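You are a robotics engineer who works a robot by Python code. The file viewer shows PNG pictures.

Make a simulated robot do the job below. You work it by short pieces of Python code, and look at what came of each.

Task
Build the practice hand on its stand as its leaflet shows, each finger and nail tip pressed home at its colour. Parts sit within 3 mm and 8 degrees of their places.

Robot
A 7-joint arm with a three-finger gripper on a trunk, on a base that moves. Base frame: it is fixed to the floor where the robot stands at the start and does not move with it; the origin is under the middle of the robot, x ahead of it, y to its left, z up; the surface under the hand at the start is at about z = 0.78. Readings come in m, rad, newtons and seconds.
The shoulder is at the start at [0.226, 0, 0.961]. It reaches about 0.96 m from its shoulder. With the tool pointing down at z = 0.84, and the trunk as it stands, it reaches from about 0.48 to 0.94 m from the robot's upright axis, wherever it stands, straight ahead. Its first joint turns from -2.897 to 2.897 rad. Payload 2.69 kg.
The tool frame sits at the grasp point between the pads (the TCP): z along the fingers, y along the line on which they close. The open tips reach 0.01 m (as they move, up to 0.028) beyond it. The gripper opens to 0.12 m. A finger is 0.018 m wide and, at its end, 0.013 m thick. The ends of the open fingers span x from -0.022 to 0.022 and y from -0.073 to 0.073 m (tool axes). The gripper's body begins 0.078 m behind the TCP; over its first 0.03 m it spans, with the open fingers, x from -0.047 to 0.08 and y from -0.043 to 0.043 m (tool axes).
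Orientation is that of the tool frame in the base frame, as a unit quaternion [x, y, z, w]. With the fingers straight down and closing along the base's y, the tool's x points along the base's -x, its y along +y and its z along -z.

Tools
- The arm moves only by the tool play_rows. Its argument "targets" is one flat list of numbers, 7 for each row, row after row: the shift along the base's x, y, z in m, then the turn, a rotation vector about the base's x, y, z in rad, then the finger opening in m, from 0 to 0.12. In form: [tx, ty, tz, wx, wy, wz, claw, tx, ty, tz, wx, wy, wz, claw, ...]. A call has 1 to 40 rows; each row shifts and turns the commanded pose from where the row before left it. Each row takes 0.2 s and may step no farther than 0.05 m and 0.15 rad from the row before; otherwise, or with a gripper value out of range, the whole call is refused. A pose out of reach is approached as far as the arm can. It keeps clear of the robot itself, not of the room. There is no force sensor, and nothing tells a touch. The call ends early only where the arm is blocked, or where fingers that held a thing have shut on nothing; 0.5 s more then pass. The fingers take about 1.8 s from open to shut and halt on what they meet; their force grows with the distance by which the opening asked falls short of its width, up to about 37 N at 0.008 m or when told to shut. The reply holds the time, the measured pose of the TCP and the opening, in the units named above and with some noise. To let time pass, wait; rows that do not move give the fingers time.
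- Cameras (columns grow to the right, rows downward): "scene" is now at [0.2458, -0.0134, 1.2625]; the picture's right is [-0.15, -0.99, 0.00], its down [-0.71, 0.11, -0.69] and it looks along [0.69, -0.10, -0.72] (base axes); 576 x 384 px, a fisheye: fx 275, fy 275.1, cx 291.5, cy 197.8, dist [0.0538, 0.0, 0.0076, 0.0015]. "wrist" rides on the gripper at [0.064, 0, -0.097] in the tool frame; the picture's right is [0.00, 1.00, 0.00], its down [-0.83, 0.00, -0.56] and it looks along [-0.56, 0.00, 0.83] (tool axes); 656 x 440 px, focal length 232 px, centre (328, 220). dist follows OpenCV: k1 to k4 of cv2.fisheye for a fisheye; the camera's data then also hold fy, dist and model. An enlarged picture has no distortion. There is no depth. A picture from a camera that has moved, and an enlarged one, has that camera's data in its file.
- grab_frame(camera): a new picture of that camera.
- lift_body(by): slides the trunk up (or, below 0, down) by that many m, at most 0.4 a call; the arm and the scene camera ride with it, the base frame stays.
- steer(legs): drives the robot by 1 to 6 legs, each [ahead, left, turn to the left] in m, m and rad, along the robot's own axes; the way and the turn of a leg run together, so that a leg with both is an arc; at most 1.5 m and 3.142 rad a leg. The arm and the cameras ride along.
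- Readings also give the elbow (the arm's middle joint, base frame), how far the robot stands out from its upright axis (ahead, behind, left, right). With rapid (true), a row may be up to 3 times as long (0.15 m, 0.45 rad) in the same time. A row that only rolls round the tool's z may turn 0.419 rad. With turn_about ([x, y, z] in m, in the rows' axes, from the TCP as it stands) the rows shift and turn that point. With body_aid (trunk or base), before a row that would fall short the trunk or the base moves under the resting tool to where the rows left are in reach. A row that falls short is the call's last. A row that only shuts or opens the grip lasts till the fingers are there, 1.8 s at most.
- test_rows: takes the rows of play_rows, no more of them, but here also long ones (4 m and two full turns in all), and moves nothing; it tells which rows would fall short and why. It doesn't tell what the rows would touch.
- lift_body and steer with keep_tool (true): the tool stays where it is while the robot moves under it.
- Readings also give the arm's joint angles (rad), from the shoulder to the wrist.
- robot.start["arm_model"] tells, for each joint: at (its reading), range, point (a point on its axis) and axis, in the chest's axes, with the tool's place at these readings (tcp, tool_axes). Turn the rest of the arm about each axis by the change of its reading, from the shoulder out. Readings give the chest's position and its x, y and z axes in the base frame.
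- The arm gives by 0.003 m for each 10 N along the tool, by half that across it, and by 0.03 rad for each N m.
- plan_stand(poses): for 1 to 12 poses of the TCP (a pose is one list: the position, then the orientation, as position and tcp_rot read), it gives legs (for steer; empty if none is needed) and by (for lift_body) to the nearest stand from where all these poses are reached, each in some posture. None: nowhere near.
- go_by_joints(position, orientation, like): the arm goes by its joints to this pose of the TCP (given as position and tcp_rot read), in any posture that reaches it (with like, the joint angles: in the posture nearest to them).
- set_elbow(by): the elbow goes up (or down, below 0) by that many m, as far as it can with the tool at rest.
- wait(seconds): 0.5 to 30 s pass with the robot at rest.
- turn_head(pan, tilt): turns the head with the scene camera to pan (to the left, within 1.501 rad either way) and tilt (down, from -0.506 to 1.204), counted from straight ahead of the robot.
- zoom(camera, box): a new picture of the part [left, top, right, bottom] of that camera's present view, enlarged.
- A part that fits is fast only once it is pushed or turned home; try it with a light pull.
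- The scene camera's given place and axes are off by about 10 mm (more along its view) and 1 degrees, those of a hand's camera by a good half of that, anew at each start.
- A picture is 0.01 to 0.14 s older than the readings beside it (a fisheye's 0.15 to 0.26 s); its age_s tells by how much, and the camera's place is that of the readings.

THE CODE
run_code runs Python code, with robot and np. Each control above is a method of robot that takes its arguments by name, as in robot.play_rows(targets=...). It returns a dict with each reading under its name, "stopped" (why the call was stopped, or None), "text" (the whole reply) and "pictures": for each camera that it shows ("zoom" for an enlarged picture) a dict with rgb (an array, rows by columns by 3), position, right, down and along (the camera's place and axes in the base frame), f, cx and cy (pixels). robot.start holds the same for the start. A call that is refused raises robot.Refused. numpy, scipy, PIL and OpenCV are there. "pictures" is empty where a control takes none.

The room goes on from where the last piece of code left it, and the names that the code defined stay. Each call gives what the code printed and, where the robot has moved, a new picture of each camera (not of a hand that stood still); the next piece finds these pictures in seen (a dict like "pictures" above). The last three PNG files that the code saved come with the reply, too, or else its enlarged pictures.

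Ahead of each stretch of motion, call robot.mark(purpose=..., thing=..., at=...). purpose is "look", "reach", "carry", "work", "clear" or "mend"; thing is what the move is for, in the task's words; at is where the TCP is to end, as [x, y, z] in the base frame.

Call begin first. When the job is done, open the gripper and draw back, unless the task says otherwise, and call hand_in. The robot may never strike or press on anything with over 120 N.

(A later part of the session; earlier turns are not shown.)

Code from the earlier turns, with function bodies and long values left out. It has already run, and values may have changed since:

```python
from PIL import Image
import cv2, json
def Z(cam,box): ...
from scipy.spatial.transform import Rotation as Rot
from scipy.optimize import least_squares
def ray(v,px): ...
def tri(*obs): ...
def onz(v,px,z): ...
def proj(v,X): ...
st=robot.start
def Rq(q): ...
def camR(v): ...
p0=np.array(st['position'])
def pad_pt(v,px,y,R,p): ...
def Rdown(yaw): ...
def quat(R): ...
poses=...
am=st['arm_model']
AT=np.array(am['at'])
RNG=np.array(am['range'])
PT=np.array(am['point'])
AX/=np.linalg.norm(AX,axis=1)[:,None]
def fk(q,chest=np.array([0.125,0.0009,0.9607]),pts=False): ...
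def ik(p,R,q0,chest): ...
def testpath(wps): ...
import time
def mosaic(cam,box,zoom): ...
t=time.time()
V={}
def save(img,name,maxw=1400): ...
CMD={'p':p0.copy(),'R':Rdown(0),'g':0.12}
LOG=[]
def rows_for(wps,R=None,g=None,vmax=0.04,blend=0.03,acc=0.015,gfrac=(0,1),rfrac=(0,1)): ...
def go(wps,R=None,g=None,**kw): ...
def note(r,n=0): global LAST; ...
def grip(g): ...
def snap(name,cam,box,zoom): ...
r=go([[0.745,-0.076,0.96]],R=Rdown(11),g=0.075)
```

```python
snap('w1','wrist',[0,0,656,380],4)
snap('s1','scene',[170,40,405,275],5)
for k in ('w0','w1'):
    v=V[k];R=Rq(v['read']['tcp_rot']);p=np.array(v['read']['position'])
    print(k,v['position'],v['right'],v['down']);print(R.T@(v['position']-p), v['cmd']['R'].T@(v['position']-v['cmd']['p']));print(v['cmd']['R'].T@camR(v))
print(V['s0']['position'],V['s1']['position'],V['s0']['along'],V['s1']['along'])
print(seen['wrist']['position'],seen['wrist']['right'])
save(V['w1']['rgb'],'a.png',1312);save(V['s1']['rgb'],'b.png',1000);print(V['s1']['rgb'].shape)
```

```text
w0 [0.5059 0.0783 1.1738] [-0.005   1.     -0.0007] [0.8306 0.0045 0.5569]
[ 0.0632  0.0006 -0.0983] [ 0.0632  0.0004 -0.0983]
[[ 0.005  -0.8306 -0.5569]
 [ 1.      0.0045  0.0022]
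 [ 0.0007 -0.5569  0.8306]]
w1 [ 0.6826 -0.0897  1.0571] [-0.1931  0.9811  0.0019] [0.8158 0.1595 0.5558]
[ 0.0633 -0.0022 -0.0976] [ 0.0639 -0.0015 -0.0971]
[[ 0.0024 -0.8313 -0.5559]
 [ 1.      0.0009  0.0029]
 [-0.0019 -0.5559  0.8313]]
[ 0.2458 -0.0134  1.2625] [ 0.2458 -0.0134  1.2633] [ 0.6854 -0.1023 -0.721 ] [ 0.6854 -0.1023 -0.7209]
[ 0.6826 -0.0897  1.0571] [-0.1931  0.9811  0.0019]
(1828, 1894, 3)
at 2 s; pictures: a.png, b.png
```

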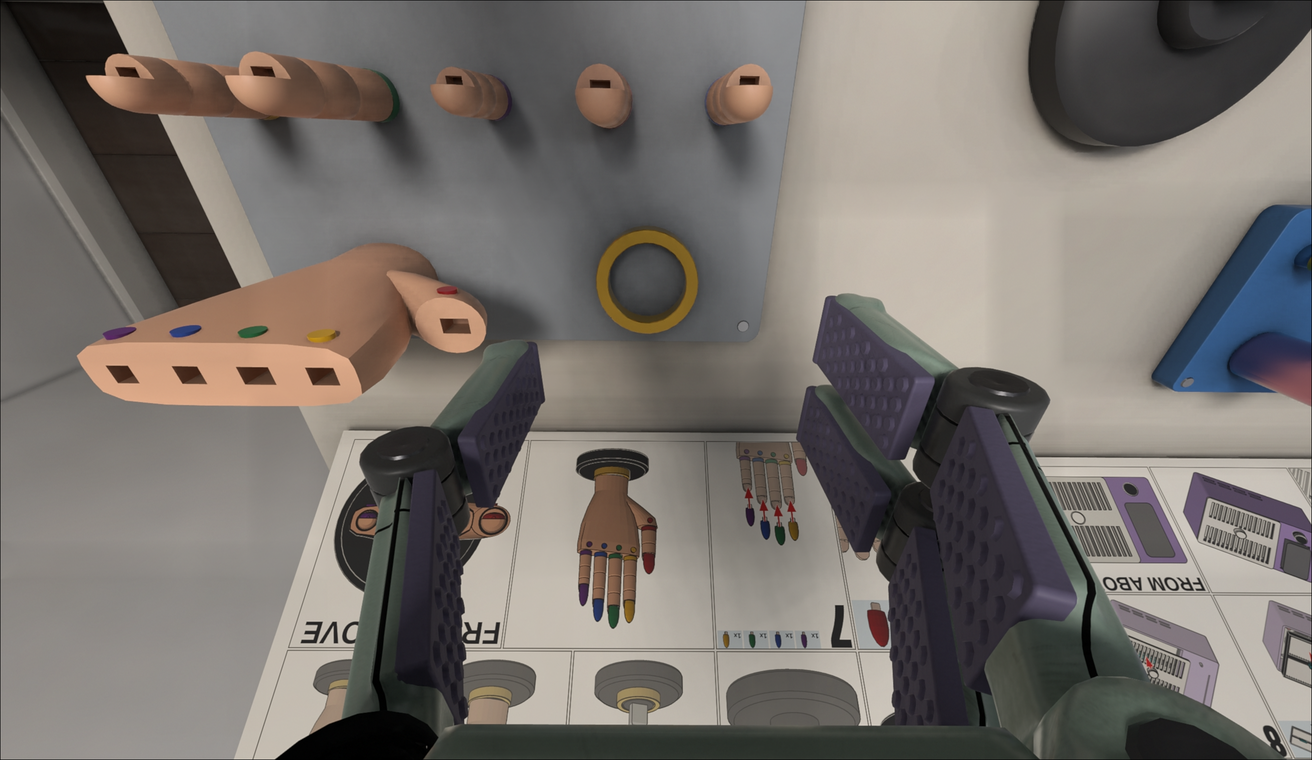

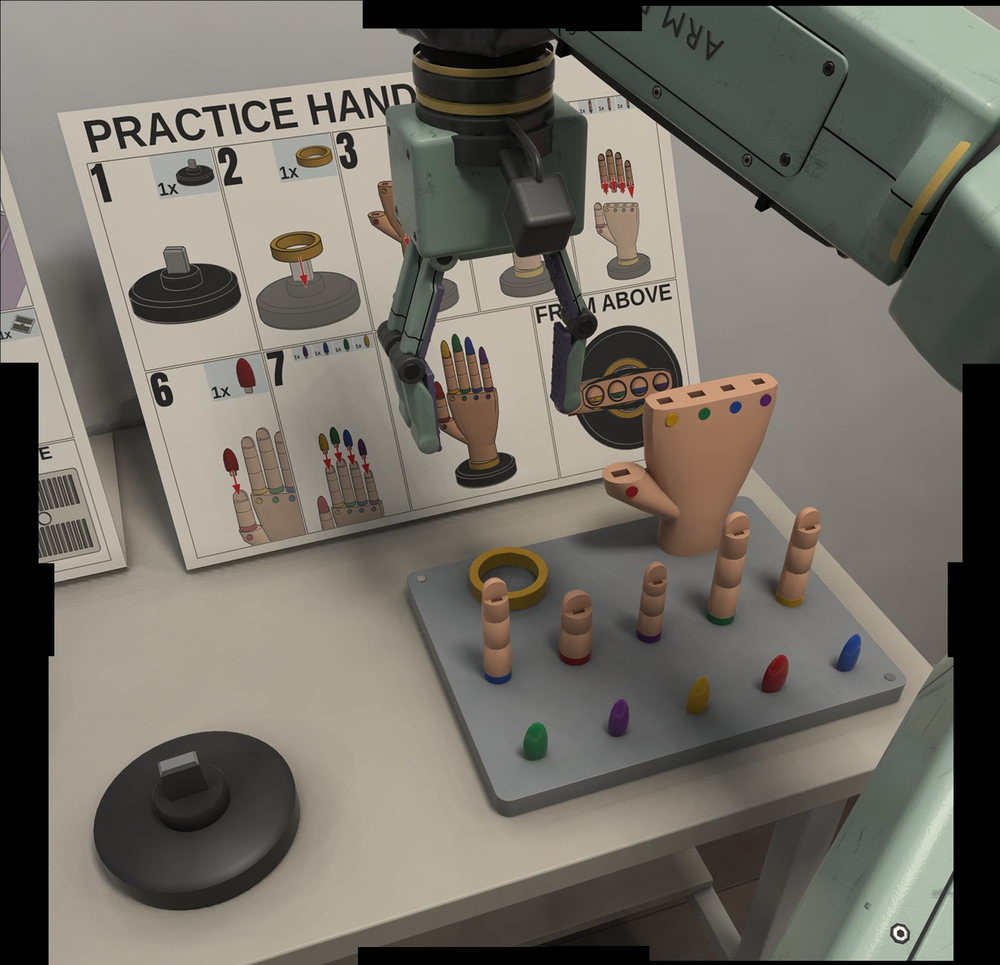

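```python
A=tri((V['s1'],np.array([146,372])*1.894),(V['w0'],np.array([559,472])*2.624))
B=tri((V['s1'],np.array([187,571])*1.894),(V['w0'],np.array([549,366])*2.624))
print(A,B)
ex=np.array([0.8598-0.821,-0.1733-0.145,0]);ex/=np.linalg.norm(ex)
ey=A[0]-B[0];ey-=ex*(ey@ex);ey/=np.linalg.norm(ey);print(ex,ey)
def rect(v,O,ex,ey,w,h,res):
    """picture of a plane: O top-left, ex right, ey down; pixel centres at +0.5"""
    u,t=np.meshgrid((np.arange(int(w/res))+0.5)*res,(np.arange(int(h/res))+0.5)*res)
    X=O+u[...,None]*ex+t[...,None]*ey
    px=proj(v,X).astype(np.float32)-0.5
    px[((X-v['position'])@v['along'])<0.01]=-100
    return cv2.remap(v['rgb'],px[...,0],px[...,1],cv2.INTER_CUBIC)
LO=B[0]+ey*0.27-ex*0.02;LEX,LEY=ex,-ey
ims={k:rect(V[k],LO,LEX,LEY,0.42,0.29,0.0004) for k in V}
save(np.vstack([np.hstack([ims['s0'],ims['s1']]),np.hstack([ims['w0'],ims['w1']])]),'a.png')
```

```text
(array([0.8528, 0.1432, 0.9318]), [2.77, 2.77]) (array([0.8034, 0.143 , 0.8043]), [2.06, 2.06])
[ 0.121  -0.9927  0.    ] [0.3565 0.0435 0.9333]
at 2 s; pictures: a.png
```

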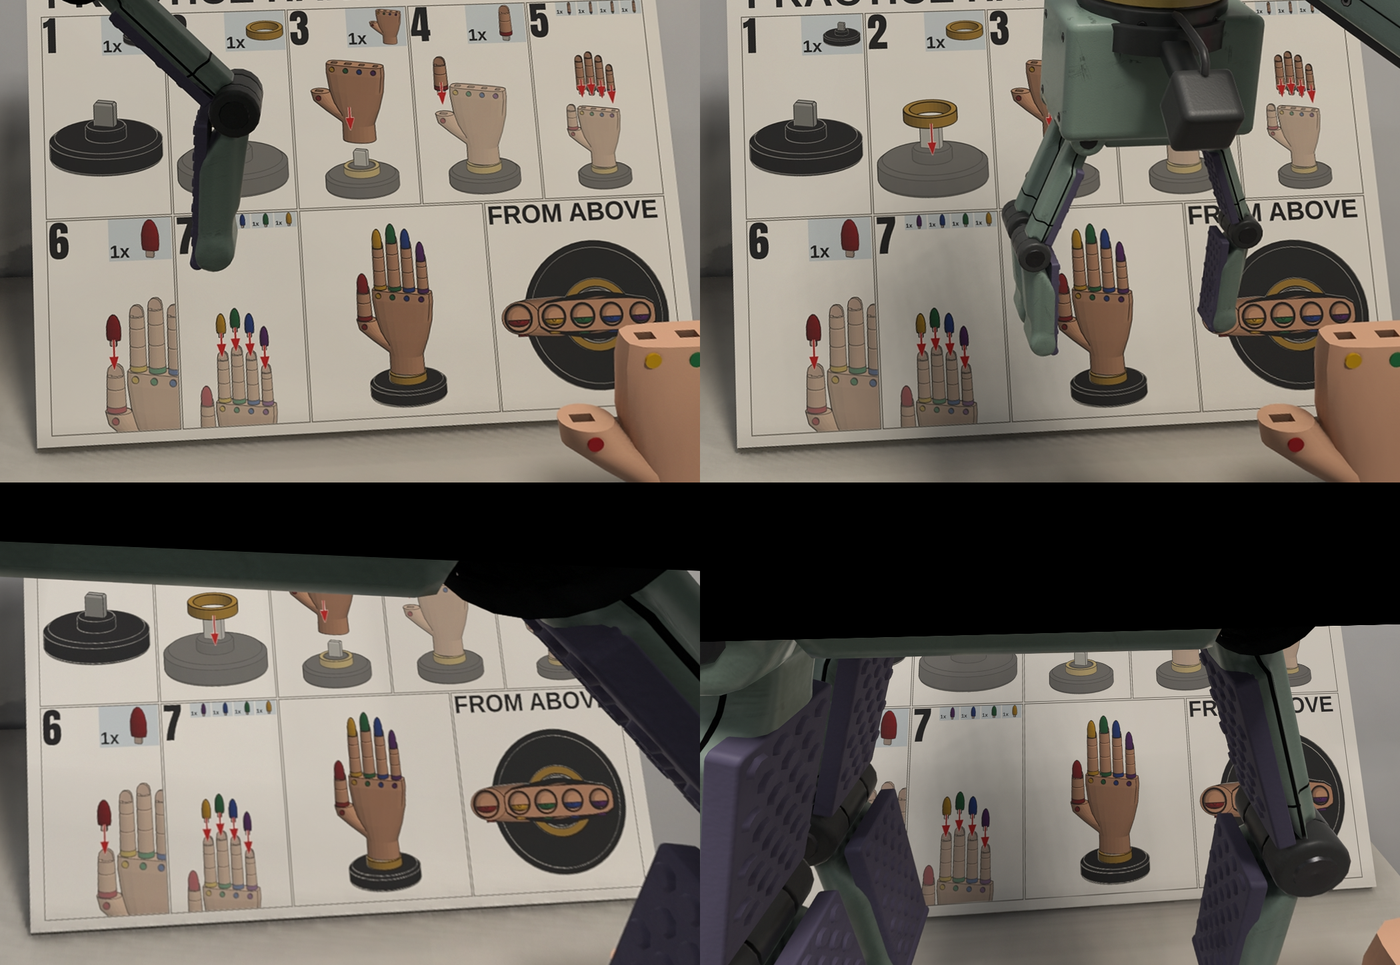

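```python
from scipy import ndimage as ndi
OBS={}
sift=cv2.SIFT_create(4000)
def gray(a): return cv2.cvtColor(a,cv2.COLOR_RGB2GRAY)
def nrm(g):
    g=cv2.GaussianBlur(g.astype(np.float32),(0,0),1.0);m=cv2.GaussianBlur(g,(0,0),12)
    return np.clip(128+110*(g-m)/(m+10),0,255).astype(np.uint8)
LREF=gray(ims['s0']);LK_,LD_=sift.detectAndCompute(LREF,None)
LP=cv2.goodFeaturesToTrack(nrm(LREF),200,0.03,28).reshape(-1,2)
def leaf(name):
    v=V[name];g=gray(rect(v,LO,LEX,LEY,0.42,0.29,0.0004))
    k,d=sift.detectAndCompute(g,None)
    if d is None or len(k)<10: return 0
    ms=[m for m,n in cv2.BFMatcher().knnMatch(LD_,d,k=2) if m.distance<0.75*n.distance]
    if len(ms)<10: return 0
    H,inl=cv2.findHomography(np.float32([LK_[m.queryIdx].pt for m in ms]),np.float32([k[m.trainIdx].pt for m in ms]),cv2.RANSAC,2.0)
    if H is None or inl.sum()<10: return 0
    for it in range(2):
        w=cv2.warpPerspective(g,H,LREF.shape[::-1],flags=cv2.INTER_CUBIC|cv2.WARP_INVERSE_MAP)
        a,b=nrm(LREF),nrm(w)
        q,s,e=cv2.calcOpticalFlowPyrLK(a,b,LP.copy(),None,winSize=(31,31),maxLevel=1)
        cc=np.array([cv2.matchTemplate(cv2.getRectSubPix(a,(35,35),tuple(map(float,p))),cv2.getRectSubPix(b,(35,35),tuple(map(float,r))),cv2.TM_CCOEFF_NORMED)[0,0] for p,r in zip(LP,q)])
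        ok=(s[:,0]==1)&(cc>0.95)&(np.linalg.norm(q-LP,axis=1)<(4 if it==0 else 0.6))
        if ok.sum()<6: return 0
        qq=cv2.perspectiveTransform(q[None],H)[0]
        H,_=cv2.findHomography(LP[ok],qq[ok],cv2.RANSAC,0.7)
    for i in np.where(ok)[0]:
        OBS.setdefault(name,{})[f'L{i}']=proj(v,LO+(qq[i,0]+0.5)*0.0004*LEX+(qq[i,1]+0.5)*0.0004*LEY)
    return int(ok.sum())
print([leaf(k) for k in V])
SHEET=[]
def blob(name,key,seed,kind,rad=50,normal=(0,0,1),show=True,store=True):
    v=V[name];x,y=int(seed[0]),int(seed[1])
    c=cv2.getRectSubPix(v['rgb'],(2*rad+1,2*rad+1),(x,y));U=4
    cu=cv2.resize(cv2.GaussianBlur(c.astype(np.float32),(0,0),0.6),None,fx=U,fy=U,interpolation=cv2.INTER_CUBIC);m0=rad*U+U//2
    gr=cu.mean(2)
    if kind=='hole':
        top=np.percentile(gr,80);m=gr<top*0.8
    elif kind=='dot':
        ch=cu/(cu.sum(2,keepdims=True)+1);d=np.linalg.norm(ch-ch[m0,m0],axis=2);m=d<np.median(d)*0.5
    elif kind=='bright':
        m=np.abs(gr-gr[m0,m0])<0.08*gr[m0,m0]
    lab,_=ndi.label(m)
    if lab[m0,m0]==0: print('miss',name,key);return None
    m=ndi.binary_fill_holes(lab==lab[m0,m0])
    bad=m[0].any() or m[-1].any() or m[:,0].any() or m[:,-1].any()
    cn=max(cv2.findContours(m.astype(np.uint8),cv2.RETR_EXTERNAL,cv2.CHAIN_APPROX_NONE)[0],key=len)[:,0]
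    px=(cn+0.5)/U+[x-rad,y-rad]
    n=np.array(normal,float);D=v['along']+np.outer((px[:,0]-v['cx'])/v['f'],v['right'])+np.outer((px[:,1]-v['cy'])/v['f'],v['down'])
    Pp=D/np.abs(D@n)[:,None];c0=Pp.mean(0);a=Pp-c0;b=np.roll(a,-1,0);ar=np.cross(a,b)@n
    cen=c0+((a+b)/3*ar[:,None]).sum(0)/ar.sum();out=proj(v,v['position']+cen)
    if bad: print('leak',name,key)
    elif store: OBS.setdefault(name,{})[key]=out
    if show:
        im=cu.clip(0,255).astype(np.uint8).copy();cv2.polylines(im,[cn],True,(0,255,0),1)
        cv2.drawMarker(im,tuple(int(t) for t in (out-[x-rad,y-rad])*U),(255,0,0),cv2.MARKER_CROSS,20,2)
        im=cv2.resize(im,(150,150),interpolation=cv2.INTER_AREA);cv2.putText(im,name+' '+key,(2,12),0,0.4,(255,255,255),1);SHEET.append(im)
    return out,px
def sheet(fn='a.png',n=8):
    global SHEET
    S=SHEET+[np.zeros_like(SHEET[0])]*((-len(SHEET))%n) if len(SHEET)>n else SHEET
    save(np.vstack([np.hstack(S[i:i+n]) for i in range(0,len(S),n)]),fn);SHEET=[]
NP=(np.cos(np.radians(11)),np.sin(np.radians(11)),0)
for k,p,q in [('y',(322,377),(665,401)),('g',(256,376),(697,394)),('b',(190,375),(729,387.5)),('p',(122,375),(761,381.5)),('r',(455,326),(621,474))]:
    blob('w1','TP'+k,np.array(p)*2,'hole',50);blob('s1','TP'+k,np.array(q)*1.894,'hole',25)
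for k,p,q in [('b',(750,80),(496,599)),('r',(600,84),(579,611)),('p',(454,80),(656,581)),('g',(263,71),(738,533)),('y',(128,72),(809,527))]:
    blob('w1','TF'+k,np.array(p)*2,'hole',35);blob('s1','TF'+k,np.array(q)*1.894,'hole',18)
sheet()
def crop(name,c,rad,U=None,marks=(),size=400,step=None):
    v=V[name] if isinstance(name,str) else name
    x,y=int(round(c[0])),int(round(c[1]));U=size/(2*rad)
    M=np.array([[U,0,U*(0.5-(x-rad))-0.5],[0,U,U*(0.5-(y-rad))-0.5]])
    im=cv2.warpAffine(v['rgb'],M,(size,size),flags=cv2.INTER_CUBIC)
    im=(255*(im/max(np.percentile(im,99.5),60)).clip(0,1)**0.8).astype(np.uint8)
    for m in marks: cv2.drawMarker(im,tuple(int(t) for t in (np.array(m)-[x-rad,y-rad])*U),(255,0,0),cv2.MARKER_CROSS,8,1)
    CROPS.append((name,np.array([x-rad,y-rad]),U));SHEET.append(im);return im
def unc(px,n=4,size=300):
    i=int(px[1]//size)*n+int(px[0]//size);name,o,U=CROPS[i]
    return name,o+(np.array(px)%size)/U
CROPS=[]
for nm,c,rad in [('w1',(1486,652),25),('s1',(421*1.894,578*1.894),25),('w0',(425*2.624,339*2.624),25),('w0',(147*2.624,230*2.624),25),
                 ('s1',(890*1.894,677*1.894),25),('w1',(1188*2,382*2),25),('w0',(646*2.624,329*2.624),25),('s0',(524*3.195,507*3.195),25),
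                 ('w0',(740*2.624,134*2.624),25),('s0',(436*3.195,660*3.195),25),('w0',(783*2.624,180*2.624),25),('s0',(389*3.195,634*3.195),25)]:
    crop(nm,c,rad,size=200)
sheet('b.png',6)
```

```text
[77, 155, 34, 91]
leak s1 TFb
leak s1 TFr
leak w1 TFg
leak s1 TFg
leak w1 TFy
at 2 s; pictures: a.png, b.png
```

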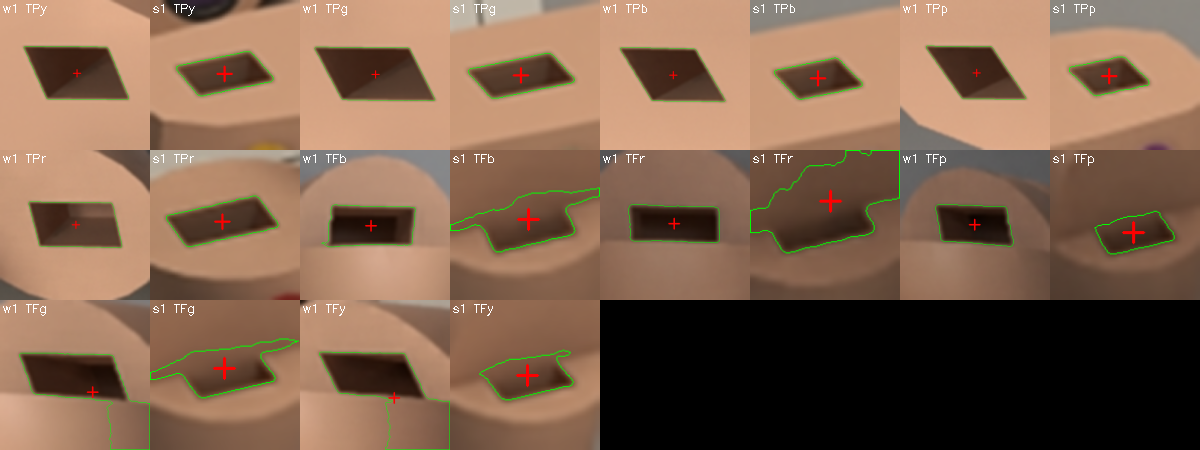

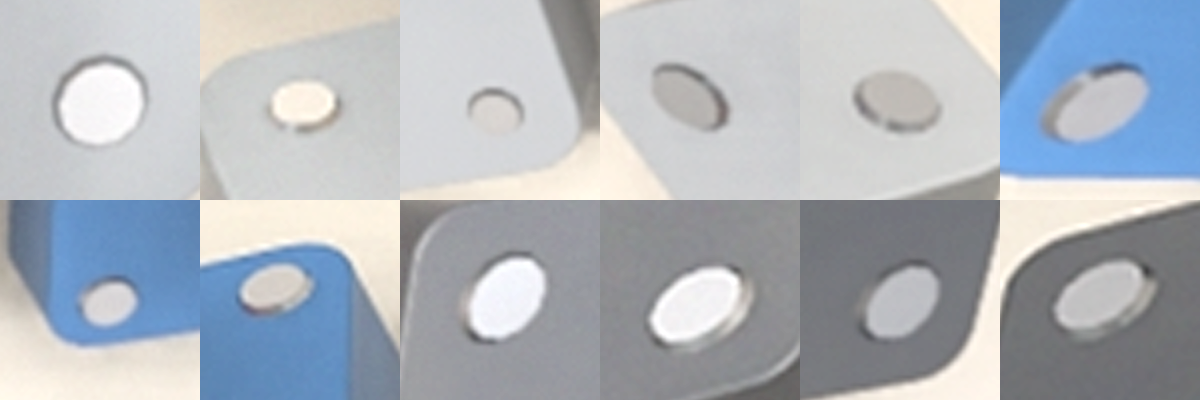

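```python
for n_ in OBS:
    for k in list(OBS[n_]):
        if k.startswith('TF'): del OBS[n_][k]
for key,px in [('S1',(101,104)),('S1',(303,103)),('S1',(496,114)),('S2',(686,97)),('S2',(901,97)),('S3',(1101,105)),('S3',(110,303)),('S3',(273,285)),('S4',(509,298)),('S4',(696,305)),('S5',(903,302)),('S5',(1100,294))]:
    nm,p=unc(px,6,200);OBS[nm][key]=p
for k in ('S1','TPy','TPg','TPb','TPp','TPr'):
    if k!='S1':
        blob('s0',k,proj(V['s0'],onz(V['s1'],OBS['s1'][k],0.9)),'hole',25,show=False)
CROPS=[]
crop('w0',(547*2.624,209*2.624),50,size=500);crop('s1',(181*1.894,773*1.894),62.5,size=500)
sheet()
```

```text
at 2 s; pictures: a.png
```

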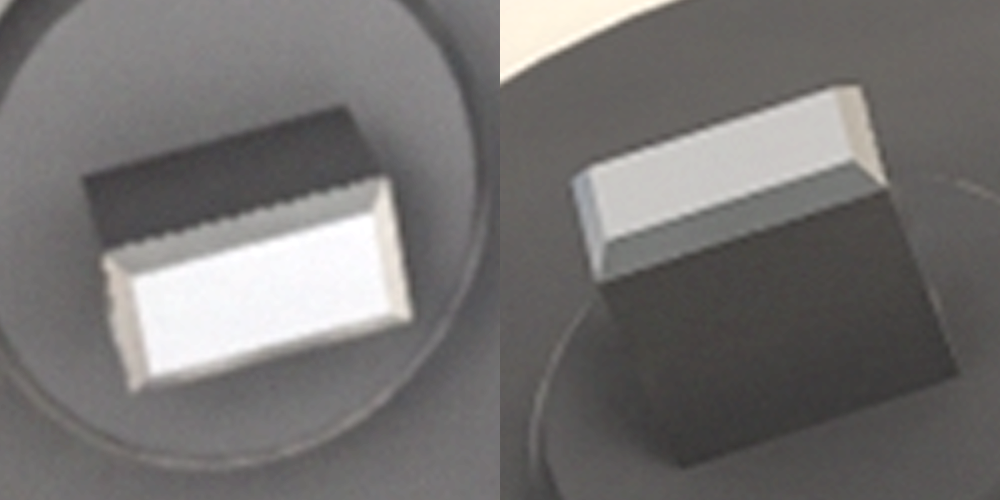

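```python
for key,a,b in [('KtNR',(131,277),(850,160)),('KtNL',(373,210),(607,242)),('KtFL',(389,309),(592,166)),('KtFR',(149,376),(833,85)),('KbNR',(82,178),(959,373)),('KbNL',(346,104),(683,468)),('KcNR',(103,253),(888,186)),('KcNL',(386,175),(600,283))]:
    for px in (a,b):
        nm,p=unc(px,2,500);OBS[nm][key]=p
from scipy.sparse import lil_matrix
# nominal mount of the wrist camera in the tool frame
RM=np.array([[0,-0.8313,-0.5559],[1,0,0],[0,-0.5559,0.8313]]);RM/=np.linalg.norm(RM,axis=0);TM=np.array([0.064,0,-0.097])
CAL={'wrist':np.zeros(6),'scene':np.zeros(6)};DV={}
def campose(v,cal=None,dv=None):
    cal=CAL[v['cam']] if cal is None else cal
    if 'R' not in v: v['R']=camR(v)
    R=v['R'];t=v['position']+R@cal[:3];R=R@Rot.from_rotvec(cal[3:]).as_matrix()
    if dv is not None: t=t+dv[:3];R=Rot.from_rotvec(dv[3:]).as_matrix()@R
    return t,R
def C(name,usedv=True):
    v=V[name];t,R=campose(v,None,DV.get(name) if usedv else None);o=dict(v);o.update(position=t,right=R[:,0],down=R[:,1],along=R[:,2],R=R);return o
PTS={}
EXTRA=[]
def BA(sw=(0.0005,0.002),ss=(0.0005,0.0003),verbose=True,names=None):
    names=[n for n in (names or V) if OBS.get(n)]
    keys=sorted({k for n in names for k in OBS[n]})
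    keys=[k for k in keys if (lambda P:len(P)>1 and np.ptp(P,axis=0).max()>0.04)(np.array([V[n]['position'] for n in names if k in OBS[n]]))]
    ki={k:i for i,k in enumerate(keys)}
    O=[(np.array([ki[k] for k in OBS[n] if k in ki],int),np.array([OBS[n][k] for k in OBS[n] if k in ki]).reshape(-1,2)) for n in names]
    Dn=[np.c_[(o[1]-[V[n]['cx'],V[n]['cy']])/V[n]['f'],np.ones(len(o[1]))] for n,o in zip(names,O)]
    Wt=[np.array([1/1.0 if keys[i][0]=='L' else 1/0.4 for i in o[0]]) for o in O]
    def solve(x,full=False):
        cams=[campose(V[n],x[:6] if V[n]['cam']=='wrist' else x[6:12],x[12+6*i:18+6*i]) for i,n in enumerate(names)]
        X=None
        for it in range(2):
            A=np.zeros((len(keys),3,3));b=np.zeros((len(keys),3))
            for n,(t,R),o,d in zip(names,cams,O,Dn):
                J=R.T[None,:2,:]-d[:,:2,None]*R.T[None,2:3,:]
                w=V[n]['f']/(((X[o[0]]-t)@R[:,2]) if X is not None else np.ones(len(d)))
                M=np.einsum('nij,nik->njk',J,J)*(w**2)[:,None,None];A[o[0]]+=M;b[o[0]]+=M@t
            X=np.linalg.solve(A,b[...,None])[...,0]
        res=[];raw=[]
        for n,(t,R),o,d,w in zip(names,cams,O,Dn,Wt):
            c=(X[o[0]]-t)@R;e=(c[:,:2]/c[:,2:]-d[:,:2])*V[n]['f'];raw.append(e);res.append((e*w[:,None]).ravel())
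        if full: return X,raw
        res+=[x[:3]/0.005,x[3:6]/0.008,x[6:9]/0.01,x[9:12]/0.015]
        for i,n in enumerate(names):
            s=sw if V[n]['cam']=='wrist' else ss
            res+=[x[12+6*i:15+6*i]/s[0],x[15+6*i:18+6*i]/s[1]]
        for fn in EXTRA: res.append(fn(x[:6],dict(zip(names,cams))))
        return np.concatenate(res)
    x0=np.concatenate([CAL['wrist'],CAL['scene']]+[DV.get(n,np.zeros(6)) for n in names])
    s=least_squares(solve,x0,x_scale=1e-3,loss='soft_l1',f_scale=2.5)
    x=s.x;CAL['wrist']=x[:6];CAL['scene']=x[6:12];X,raw=solve(x,True)
    sd=np.sqrt(np.diag(np.linalg.inv(s.jac.T@s.jac)))
    for i,n in enumerate(names): DV[n]=x[12+6*i:18+6*i]
    PTS.update(dict(zip(keys,X)))
    if verbose:
        print('wrist',(x[:6]*1000).round(2),'sd',(sd[:6]*1000).round(2));print('scene',(x[6:12]*1000).round(2),'sd',(sd[6:12]*1000).round(2))
        for n,e,o in zip(names,raw,O):
            en=np.linalg.norm(e,axis=1);print(n,len(e),'rms',np.sqrt((e**2).mean()).round(2),'max',en.max().round(2),keys[o[0][en.argmax()]],'dv',(DV[n]*1000).round(2))
BA()
for k in PTS:
    if k[0]!='L': print(k,PTS[k])
```

```text
wrist [-2.33  2.7  -1.61  3.   -4.74  1.37] sd [4.24 4.48 4.48 5.02 3.9  5.49]
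scene [-1.84  8.64  8.09  2.05  3.03 13.34] sd [4.96 4.99 4.97 4.22 3.84 6.05]
w0 90 rms 0.11 max 0.66 KtNR dv [-0.09 -0.08  0.02 -1.19 -0.1  -0.94]
s0 88 rms 0.09 max 0.35 L136 dv [-0.    0.07  0.06 -0.06  0.04 -0.03]
w1 41 rms 0.09 max 0.3 L29 dv [0.09 0.07 0.01 0.91 0.46 0.7 ]
s1 81 rms 0.1 max 0.51 KtNR dv [-0.   -0.06 -0.09  0.06 -0.04  0.02]
KbNL [0.5865 0.1266 0.8165]
KbNR [0.5917 0.1074 0.8166]
KcNL [0.5864 0.1267 0.8383]
KcNR [0.5917 0.1073 0.8385]
KtFL [0.5949 0.1273 0.8409]
KtFR [0.5995 0.1109 0.841 ]
KtNL [0.5883 0.1258 0.8404]
KtNR [0.5927 0.1094 0.8407]
S1 [ 0.7676 -0.024   0.7984]
S2 [ 0.6236 -0.3057  0.8001]
S3 [0.7497 0.2605 0.7975]
S4 [0.5331 0.292  0.8079]
S5 [0.5719 0.3478 0.8076]
TPb [ 0.7807 -0.2317  0.9188]
TPg [ 0.7768 -0.21    0.9187]
TPp [ 0.7846 -0.2535  0.9188]
TPr [ 0.7676 -0.1617  0.8704]
TPy [ 0.7728 -0.1882  0.9186]
at 2 s; pictures: none, as the robot has not moved
```

```python
def toolcam(v,cal):
    R=RM;t=TM+R@cal[:3];R=R@Rot.from_rotvec(cal[3:]).as_matrix();o=dict(v);o.update(position=t,right=R[:,0],down=R[:,1],along=R[:,2]);return o
cal=np.array([-0.006,0,0,0,0,0])
out=[]
for n,g in (('w0',0.12),('w1',0.075)):
    v=toolcam(V[n],cal);row=[]
    for s in (-1,1):
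        im=rect(v,np.array([-0.03,s*g/2,-0.05]),np.array([1.,0,0]),np.array([0,0,1.]),0.06,0.08,0.000125)
        im=(255*(im/(70 if s<0 else 130)).clip(0,1)).astype(np.uint8);row.append(im)
    out.append(np.hstack(row))
save(out[0],'a.png');save(out[1],'b.png')
```

```text
at 2 s; pictures: a.png, b.png
```

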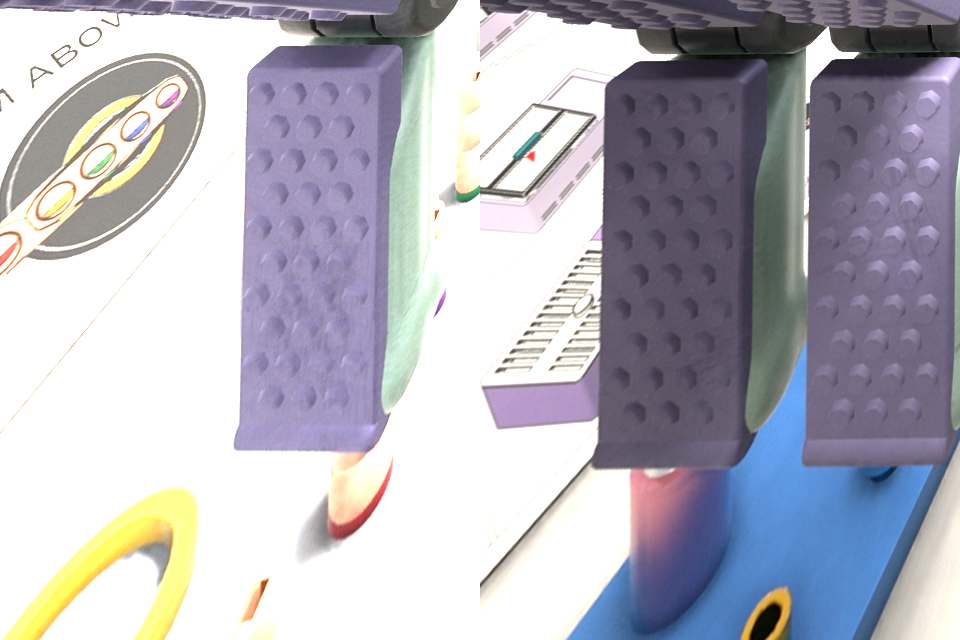

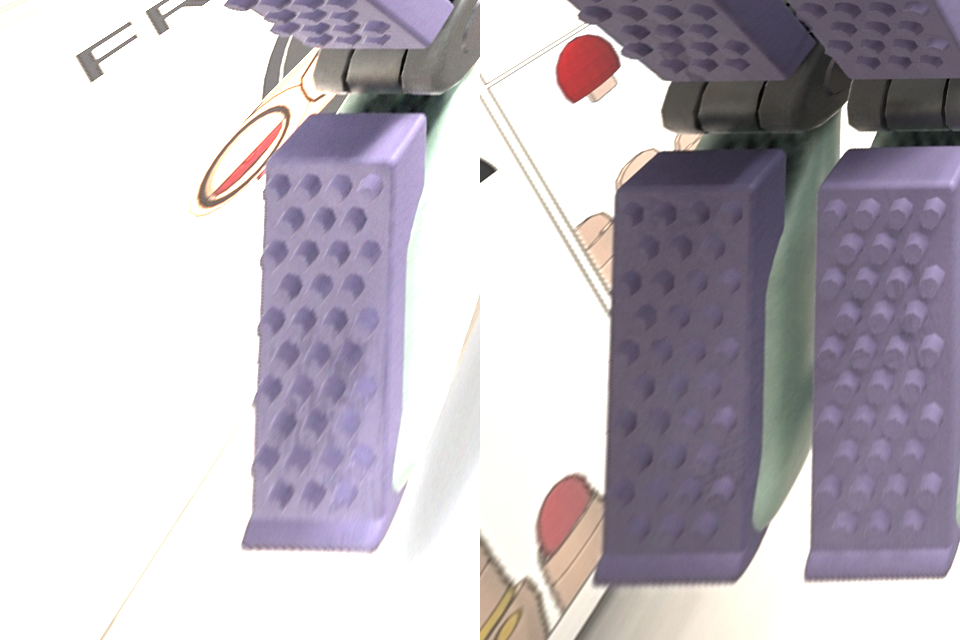

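```python
PADOBS=[]
def addpad(n,g,pts,kind,cal=cal):
    v=toolcam(V[n],cal)
    for i,p in enumerate(pts):
        if p is None: continue
        s=-1 if i<2 else 1;x=p[0]-(480 if s>0 else 0)
        PADOBS.append((n,g,i,kind,proj(v,[-0.03+x*0.000125,s*g/2,-0.05+p[1]*0.000125])))
addpad('w0',0.12,[(234,446),(373,448),(593,465),(731,465),(803,462),(943,461)],'lip')
addpad('w1',0.075,[(243,546),(374,548),(595,582),(734,581),(805,577),(944,575)],'lip')
addpad('w0',0.12,[(248,72),(379,71),(607,88),(739,87),(811,85),(941,84)],'top')
addpad('w1',0.075,[(267,164),(389,164),(616,189),(744,187),(820,188),(946,186)],'top')
def padres(x):
    c=x[:6];z1,w,d,w2,dy,L,dg=x[6:];r=[]
    for n,g,i,kind,px in PADOBS:
        z=0.010 if n=='w0' else z1;s=-1 if i<2 else 1
        xc=[0,0,-d,-d,d,d][i];sg=-1 if i%2==0 else 1
        X=[xc+sg*w,s*(g/2+dg),z] if kind=='lip' else [xc+sg*w2,s*(g/2+dg+dy),z-L]
        r+=list(proj(toolcam(V[n],c),X)-px)
    return np.array(r)
s=least_squares(padres,np.r_[cal,0.022,0.009,0.013,0.009,0.001,0.046,0],x_scale=1e-3)
print((s.x*1000).round(2),np.sqrt((s.fun**2).mean()));print((np.sqrt(np.diag(np.linalg.inv(s.jac.T@s.jac)))*1000).round(2));print(s.fun.round(1))
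print(toolcam(V['w0'],s.x[:6])['position'])
PADFIT=s
```

```text
[-5.76  3.16  5.36 -8.72  3.74 -5.92 24.03  8.7  12.98  8.31  1.56 45.95  0.45] 1.48821112608095
[0.17 0.24 0.33 1.8  1.33 0.44 0.11 0.05 0.04 0.04 0.09 0.21 0.16]
[-0.7 -1.9 -0.4  1.7 -1.4 -0.8  0.4 -1.5 -1.3  0.3 -0.5  1.2 -0.8  1.1 -1.1 -1.1 -0.6  1.1  0.4  0.5 -0.4  1.1  0.4  0.5 -0.6 -3.8  3.5  1.1 -0.   0.7  0.4
  2.4  0.7 -0.2  2.7 -0.5 -0.9  2.1 -0.5  2.3 -1.8 -1.9 -1.1 -3.4 -0.9  1.6  0.8 -2.1]
[ 0.0584 -0.0058 -0.0943]
at 2 s; pictures: none, as the robot has not moved
```

```python
import inspect
LEVEL=[('S1','S2'),('S4','S5'),('TPy','TPp'),('KtNL','KtFR'),('KtNR','KtFL')]
def lipres(c):
    r=[]
    for n in sorted({o[0] for o in PADOBS}):
        v=toolcam(V[n],c);ob=[o for o in PADOBS if o[0]==n and o[3]=='lip'];g=ob[0][1]
        # unknown per view: z of the tips, change of half gap
        A=[];b=[]
        for _,_,i,_,px in ob:
            s=-1 if i<2 else 1;x=[0,0,-.013,-.013,.013,.013][i]+(-1 if i%2==0 else 1)*0.0087
            X0=np.array([x,s*g/2,0.02])-v['position'];dep=X0@v['along']
            for ax,u in ((v['right'],(px[0]-v['cx'])/v['f']),(v['down'],(px[1]-v['cy'])/v['f'])):
                J=(ax-u*v['along'])*v['f']/dep;A.append([J[2],J[1]*s]);b.append(-J@X0)
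        A.append([0,1/0.0004]);b.append(0)
        if n=='w0': A.append([1/0.0007,0]);b.append(-0.01/0.0007)
        A=np.array(A);b=np.array(b);y=np.linalg.lstsq(A,b,rcond=None)[0];r+=list(A@y-b);LIPZ[n]=(g,0.02+y[0],y[1])
    return np.array(r)
LIPZ={}
def BA(sw=(0.0005,0.002),ss=(0.0005,0.0003),verbose=True,names=None):
    names=[n for n in (names or V) if OBS.get(n)]
    keys=sorted({k for n in names for k in OBS[n]})
    keys=[k for k in keys if (lambda P:len(P)>1 and np.ptp(P,axis=0).max()>0.04)(np.array([V[n]['position'] for n in names if k in OBS[n]]))]
    ki={k:i for i,k in enumerate(keys)}
    names=[n for n in names if any(k in ki for k in OBS[n])]
    O=[(np.array([ki[k] for k in OBS[n] if k in ki],int),np.array([OBS[n][k] for k in OBS[n] if k in ki]).reshape(-1,2)) for n in names]
    Dn=[np.c_[(o[1]-[V[n]['cx'],V[n]['cy']])/V[n]['f'],np.ones(len(o[1]))] for n,o in zip(names,O)]
    Wt=[np.array([1/0.7 if keys[i][0]=='L' else 1/0.4 for i in o[0]]) for o in O]
    def solve(x,full=False):
        cams=[campose(V[n],x[:6] if V[n]['cam']=='wrist' else x[6:12],x[12+6*i:18+6*i]) for i,n in enumerate(names)]
        X=None
        for it in range(2):
            A=np.zeros((len(keys),3,3));b=np.zeros((len(keys),3))
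            for n,(t,R),o,d in zip(names,cams,O,Dn):
                J=R.T[None,:2,:]-d[:,:2,None]*R.T[None,2:3,:]
                w=V[n]['f']/(((X[o[0]]-t)@R[:,2]) if X is not None else np.ones(len(d)))
                M=np.einsum('nij,nik->njk',J,J)*(w**2)[:,None,None];A[o[0]]+=M;b[o[0]]+=M@t
            X=np.linalg.solve(A,b[...,None])[...,0]
        res=[];raw=[]
        for n,(t,R),o,d,w in zip(names,cams,O,Dn,Wt):
            c=(X[o[0]]-t)@R;e=(c[:,:2]/c[:,2:]-d[:,:2])*V[n]['f'];raw.append(e);res.append((e*w[:,None]).ravel())
        if full: return X,raw
        res+=[x[:3]/0.005,x[3:6]/0.008,x[6:9]/0.01,x[9:12]/0.015]
        for i,n in enumerate(names):
            s=sw if V[n]['cam']=='wrist' else ss
            res+=[x[12+6*i:15+6*i]/s[0],x[15+6*i:18+6*i]/s[1]]
        res.append(np.array([(X[ki[a],2]-X[ki[b],2])/0.0001 for a,b in LEVEL if a in ki and b in ki]))
        res.append(lipres(x[:6]))
        return np.concatenate(res)
    x0=np.concatenate([CAL['wrist'],CAL['scene']]+[DV.get(n,np.zeros(6)) for n in names])
    s=least_squares(solve,x0,x_scale=1e-3,loss='soft_l1',f_scale=2.5)
    x=s.x;CAL['wrist']=x[:6];CAL['scene']=x[6:12];X,raw=solve(x,True)
    sd=np.sqrt(np.diag(np.linalg.inv(s.jac.T@s.jac)))
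    for i,n in enumerate(names): DV[n]=x[12+6*i:18+6*i]
    PTS.update(dict(zip(keys,X)))
    if verbose:
        print('wrist',(x[:6]*1000).round(2),'sd',(sd[:6]*1000).round(2));print('scene',(x[6:12]*1000).round(2),'sd',(sd[6:12]*1000).round(2))
        for n,e,o in zip(names,raw,O):
            en=np.linalg.norm(e,axis=1);print(n,len(e),'rms',np.sqrt((e**2).mean()).round(2),'max',en.max().round(2),keys[o[0][en.argmax()]],'dv',(DV[n]*1000).round(2))
        print('lip rms',np.sqrt((lipres(x[:6])**2).mean()).round(2),{k:np.round(v,4) for k,v in LIPZ.items()})
BA()
for k in PTS:
    if k[0]!='L': print(k,PTS[k])
def edgefit(views,model,x0,search=(8,4,2.5),prior=None,draw=True,size=400,minmag=1.5):
    """model(x,view)-> list of 3D polylines; pulls them on to the nearest strong colour edge"""
    vs=[C(n) for n in views];x=np.array(x0,float)
    for sr in search:
        T=[]
        for n,v in zip(views,vs):
            for j,P in enumerate(model(x,v)):
                p=proj(v,P);t=np.gradient(p,axis=0);t/=np.linalg.norm(t,axis=1)[:,None]+1e-12;nn=np.c_[-t[:,1],t[:,0]]
                s=np.arange(-sr-2,sr+2.01,0.25);pr=0
                for o in (-1,0,1):
                    q=(p[:,None]+nn[:,None]*s[None,:,None]+t[:,None]*o-0.5)
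                    pr=pr+np.stack([ndi.map_coordinates(v['rgb'][...,c],[q[...,1],q[...,0]],order=1,output=np.float32,mode='nearest') for c in range(3)],-1)/3
                g=np.linalg.norm(ndi.gaussian_filter1d(pr,3,axis=1,order=1,mode='nearest'),axis=2)*4
                g=g[:,8:-8];s=s[8:-8];k=g.argmax(1);ok=(k>0)&(k<len(s)-1)&(g.max(1)>minmag);k=k.clip(1,len(s)-2);ii=np.arange(len(k))
                a,b,c=g[ii,k-1],g[ii,k],g[ii,k+1];off=s[k]+0.25*(0.5*(a-c)/(a-2*b+c-1e-9)).clip(-1,1)
                T.append((p+nn*off[:,None],nn,ok))
        def f(x):
            r=[];i=0
            for v in vs:
                for P in model(x,v):
                    q,nn,ok=T[i];i+=1;r.append((((proj(v,P)-q)*nn).sum(1))[ok])
            if prior is not None: r.append((x-np.array(x0))/np.array(prior))
            return np.concatenate(r)
        so=least_squares(f,x,x_scale=1e-3,loss='cauchy',f_scale=max(0.5,sr/5));x=so.x
    if draw:
        i=0
        for n,v in zip(views,vs):
            Ps=[proj(v,P) for P in model(x,v)]
            if not Ps: continue
            al=np.vstack(Ps);c=(al.max(0)+al.min(0))/2;rad=np.ptp(al,axis=0).max()*0.6+5
            im=crop(n,c,rad,size=size);_,o,U=CROPS[-1]
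            for P in Ps:
                for p in P: cv2.circle(im,tuple(int(t*16) for t in (p-o)*U-0.5),12,(0,255,0),-1,cv2.LINE_AA,4)
    print('fit',(x*1000).round(2),'med res',np.median(np.abs(so.fun)).round(2),'n',len(so.fun))
    return x
def circ(c,r,a0=0,a1=360,n=60):
    a=np.radians(np.linspace(a0,a1,n));return np.array(c)+r*np.c_[np.cos(a),np.sin(a),0*a]
X=tri((C('w1'),(647*2,281*2)),(C('s1'),(509*1.894,573*1.894)))[0];print(X)
ring=edgefit(['w1','s1','w0'],lambda x,v:[circ(x[:3],x[3]),circ(x[:3],x[4])],np.r_[X,0.027,0.021])
sheet()
```

```text
wrist [-5.77  4.18  5.58 -0.2   3.21 -5.04] sd [0.28 0.49 0.67 2.38 1.89 0.86]
scene [ 3.81  8.45 16.81  4.06 -6.11 10.18] sd [1.06 1.32 1.31 2.17 1.54 1.31]
w0 90 rms 0.12 max 0.66 KtNR dv [-0.5  -0.53  0.05 -0.35  0.53 -2.3 ]
s0 88 rms 0.1 max 0.37 L136 dv [ 0.03  0.06  0.05 -0.05  0.05 -0.03]
w1 41 rms 0.09 max 0.33 L29 dv [ 0.49  0.54 -0.01  1.27  0.16 -0.54]
s1 81 rms 0.1 max 0.51 KtNR dv [-0.02 -0.07 -0.09  0.06 -0.05  0.03]
lip rms 0.75 {'w0': array([0.12  , 0.0099, 0.0003]), 'w1': array([0.075 , 0.0244, 0.0005])}
KbNL [0.5918 0.1248 0.8117]
KbNR [0.5972 0.1057 0.8118]
KcNL [0.5917 0.1248 0.8335]
KcNR [0.5971 0.1055 0.8337]
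KtFL [0.6002 0.1255 0.8361]
KtFR [0.6049 0.1092 0.8361]
KtNL [0.5936 0.1239 0.8356]
KtNR [0.5982 0.1075 0.8358]
S1 [ 0.7739 -0.0242  0.7938]
S2 [ 0.6326 -0.3071  0.7938]
S3 [0.7536 0.26   0.7941]
S4 [0.537  0.2899 0.8035]
S5 [0.5754 0.346  0.8036]
TPb [ 0.7884 -0.2322  0.9134]
TPg [ 0.7843 -0.2105  0.9134]
TPp [ 0.7925 -0.2539  0.9134]
TPr [ 0.7749 -0.1621  0.8653]
TPy [ 0.7802 -0.1887  0.9134]
[ 0.7565 -0.084   0.8052]
fit [758.78 -83.78 804.31  26.85  20.79] med res 0.34 n 351
at 2 s; pictures: a.png
```

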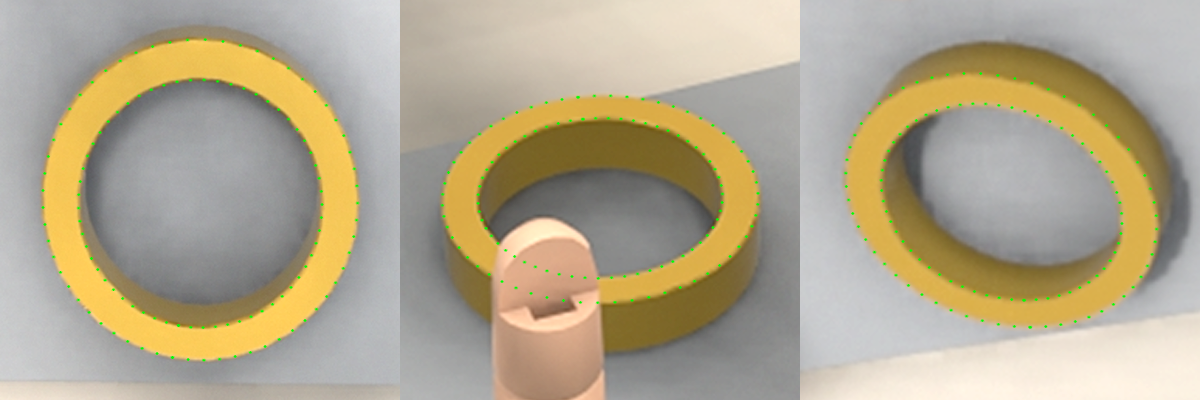

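```python
pegc=np.mean([PTS[k] for k in ('KtFL','KtFR','KtNL','KtNR')],0)
boss=edgefit(['s1','w0'],lambda x,v:[circ(x[:3],x[3])],np.r_[pegc[:2],0.8118,0.0195],minmag=0.5)
def tipz(g): return 0.028-0.06+np.sqrt(0.06**2-(g/2-0.017)**2)
robot.mark(purpose='reach',thing='gold wrist ring',at=[0.7588,-0.0838,0.823])
r=go([[0.7588,-0.0838,0.89],[0.7588,-0.0838,0.823]],acc=0.01)
snap('w2','wrist',[0,0,656,380],3)
snap('s2','scene',[250,120,330,200],5)
sheet();save(V['s2']['rgb'],'b.png')
```

```text
fit [599.29 116.62 811.36  18.56] med res 0.22 n 105
t=4.1 rows=7 cmd=[ 0.7588 -0.0838  0.823 ] err_mm=[-0.1 -0.8 -0.4] rot=[-0.002  -0.0002 -0.0018] gap=0.0753 chest=[0.1257, 0.0002, 0.962] stopped=None
at 4 s; pictures: scene, wrist, a.png, b.png
```

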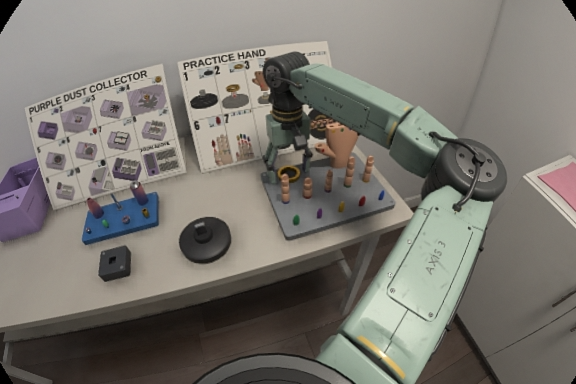

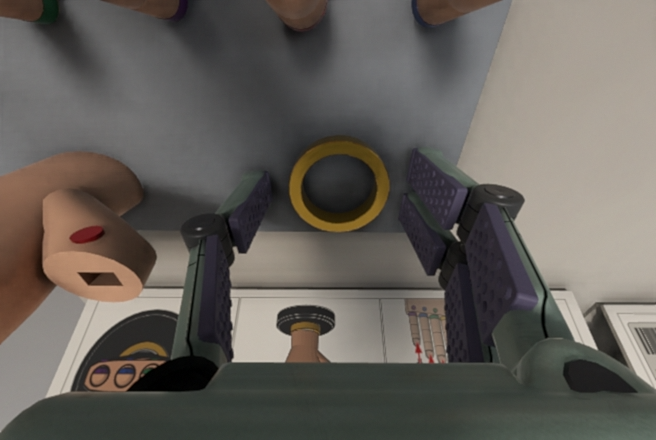

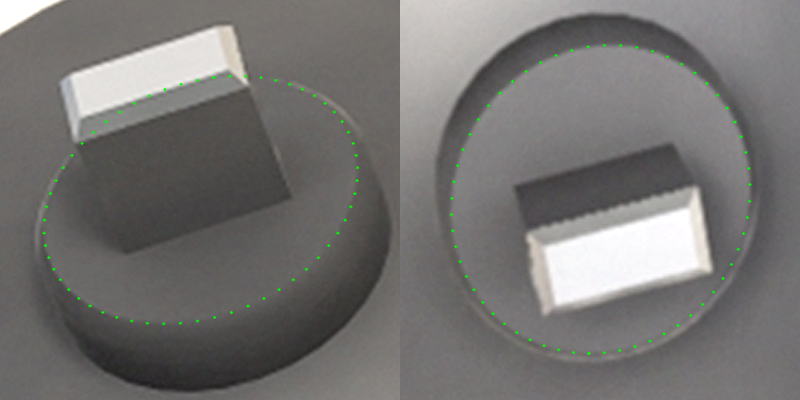

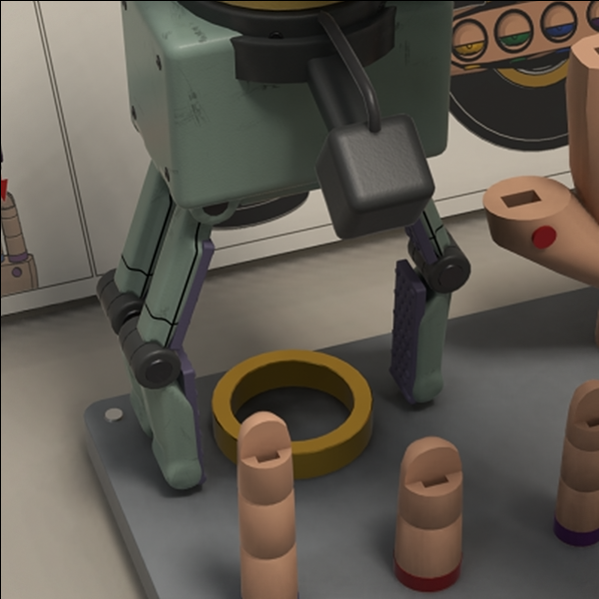

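```python
print(leaf('w2'))
blob('w2','TPr',proj(C('w2'),PTS['TPr']),'hole',90)
for n in ('w0','w1','w2','s1'):
    x=edgefit([n],lambda x,v:[circ([x[0],x[1],ring[2]],x[2]),circ([x[0],x[1],ring[2]],x[3])],np.r_[ring[:2],ring[3:]],draw=False)
    OBS[n]['ring']=proj(C(n),[x[0],x[1],ring[2]])
BA();SHEET=[]
print(PTS['ring'],PTS['TPr'])
def tcp_of(name,dv=True):
    v=C(name,dv);c=CAL['wrist'];Rm=RM@Rot.from_rotvec(c[3:]).as_matrix();tm=TM+RM@c[:3]
    R=v['R']@Rm.T;return v['position']-R@tm,R
for n in ('w0','w1','w2'):
    for d in (False,True):
        p,R=tcp_of(n,d);print(n,d,((p-V[n]['cmd']['p'])*1000).round(2),(Rot.from_matrix(R@V[n]['cmd']['R'].T).as_rotvec()*1000).round(1))
robot.mark(purpose='reach',thing='gold wrist ring',at=CMD['p'].tolist())
r=grip(0.046)
snap('w3','wrist',[230,110,450,260],4)
ring3=edgefit(['w3'],lambda x,v:[circ(x[:3],ring[3]),circ(x[:3],ring[4])],ring[:3])
ring2=edgefit(['w2'],lambda x,v:[circ(x[:3],ring[3]),circ(x[:3],ring[4])],ring[:3])
print(V['w2']['position'],V['w3']['position'],V['w2']['right'],V['w3']['right'])
SHEET=[];save(V['w3']['rgb'],'a.png')
```

```text
0
fit [758.99 -83.84  26.76  20.71] med res 0.22 n 118
fit [758.75 -83.75  26.86  20.89] med res 0.32 n 120
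fit [760.47 -84.97  27.03  20.94] med res 0.62 n 116
fit [758.66 -83.81  26.9   20.68] med res 0.2 n 114
wrist [-5.72  3.9   5.57 -2.5   2.86 -5.06] sd [0.27 0.47 0.67 2.14 1.82 0.85]
scene [ 3.9   9.42 16.62  6.48 -5.69  9.69] sd [1.01 1.23 1.14 1.81 1.4  1.19]
w0 91 rms 0.12 max 0.66 KtNR dv [-0.46 -0.47 -0.03 -0.96  0.35 -2.03]
s0 88 rms 0.09 max 0.36 L29 dv [ 0.02  0.06  0.05 -0.06  0.05 -0.02]
w1 42 rms 0.1 max 0.34 L29 dv [ 1.24  0.1   0.17  0.35 -0.24  0.01]
s1 82 rms 0.1 max 0.51 KtNR dv [-0.02 -0.07 -0.09  0.06 -0.05  0.02]
w2 2 rms 0.07 max 0.11 ring dv [-0.49  0.37 -0.1   1.66  0.32 -0.58]
lip rms 0.74 {'w0': array([0.12  , 0.0099, 0.0003]), 'w1': array([0.075 , 0.0243, 0.0004])}
[ 0.7601 -0.0844  0.8039] [ 0.7761 -0.1627  0.8653]
w0 False [0.92 0.65 1.38] [-0.7 -1.2  5. ]
w0 True [ 0.43 -0.02  1.33] [-1.6 -0.9  3. ]
w1 False [ 0.36 -1.16  0.1 ] [1.9 0.4 2.4]
w1 True [ 1.62 -1.03  0.29] [2.2 0.1 2.4]
w2 False [ 1.74 -1.66 -0.08] [ 1.7 -1.5  2.7]
w2 True [ 1.23 -1.17 -0.17] [ 3.3 -1.2  2.1]
t=5.4 rows=1 cmd=[ 0.7588 -0.0838  0.823 ] err_mm=[-0.6  0.4  1.2] rot=[ 0.      0.     -0.0018] gap=0.0529 chest=[0.1257, 0.0002, 0.962] stopped=None
fit [759.6  -83.86 806.23] med res 0.74 n 106
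fit [759.57 -84.55 805.05] med res 0.57 n 117
[ 0.6976 -0.098   0.9198] [ 0.6966 -0.0966  0.9212] [-0.1934  0.9811  0.0013] [-0.1921  0.9813  0.0005]
at 5 s; pictures: scene, wrist, a.png
```

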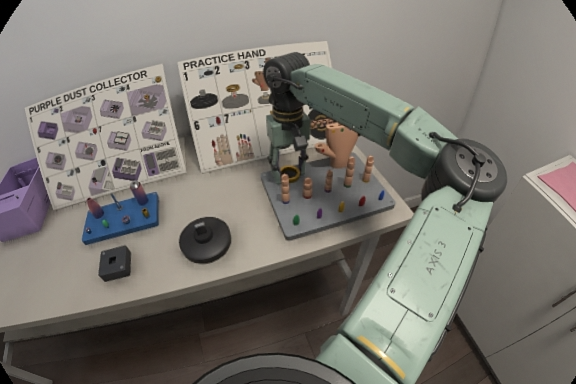

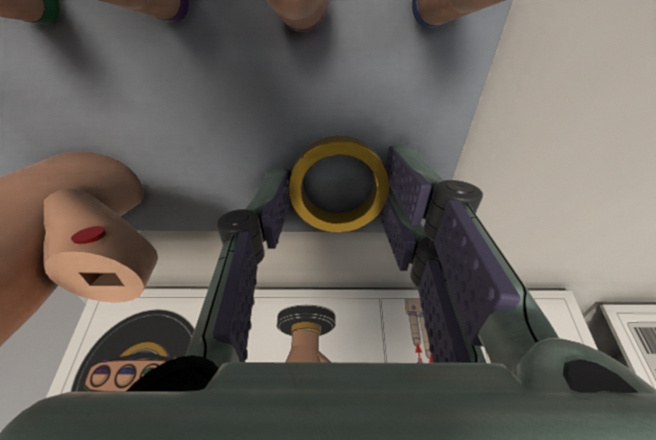

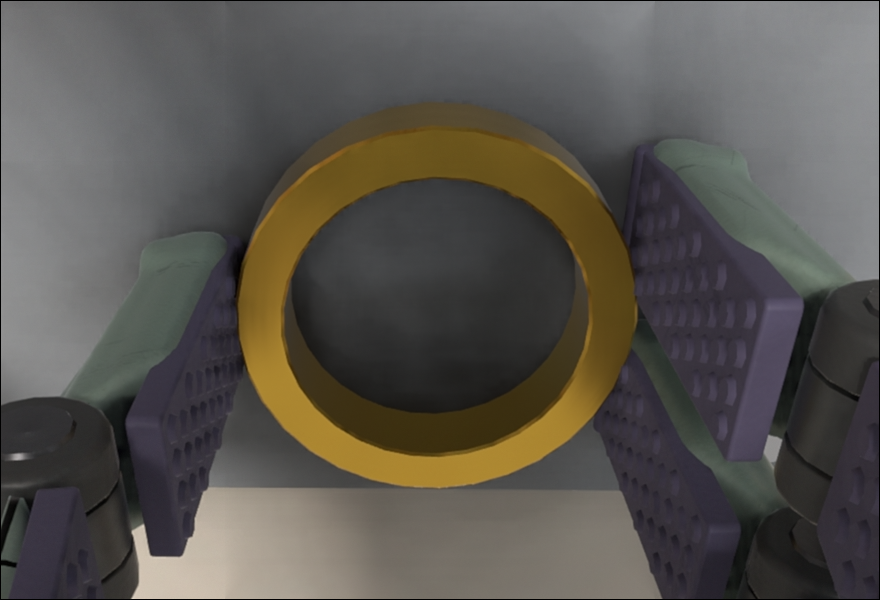

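```python
pegc=np.mean([PTS[k] for k in ('KtFL','KtFR','KtNL','KtNR')],0)
dk=(PTS['KcNL']-PTS['KcNR'])+(PTS['KbNL']-PTS['KbNR'])+(PTS['KtNL']-PTS['KtNR'])+(PTS['KtFL']-PTS['KtFR'])
yawS=np.degrees(np.arctan2(-dk[0],dk[1]));dk=PTS['TPy']-PTS['TPp'];yawT=np.degrees(np.arctan2(-dk[0],dk[1]))
print(pegc,yawS,yawT)
x,y=pegc[0]-0.0008,pegc[1]+0.0005
robot.mark(purpose='carry',thing='gold wrist ring',at=[x,y,0.831])
r=go([[0.7588,-0.0838,0.93],[x,y,0.93],[x,y,0.848]],R=Rdown(yawS-90),blend=0.05,acc=0.012,rfrac=(0.15,0.88))
snap('w4','wrist',[0,0,656,380],4)
snap('s4','scene',[160,190,250,270],5)
save(V['w4']['rgb'][400:1150,850:1850],'a.png');save(V['s4']['rgb'],'b.png')
```

```text
[0.6    0.1164 0.8352] 15.810300641948999 10.755075547292527
t=9.2 rows=17 cmd=[0.5992 0.1169 0.848 ] err_mm=[-0.2 -0.2  0.6] rot=[-0.0016  0.0012  0.0023] gap=0.0529 chest=[0.126, 0.0002, 0.96] stopped=None
at 9 s; pictures: scene, wrist, a.png, b.png
```

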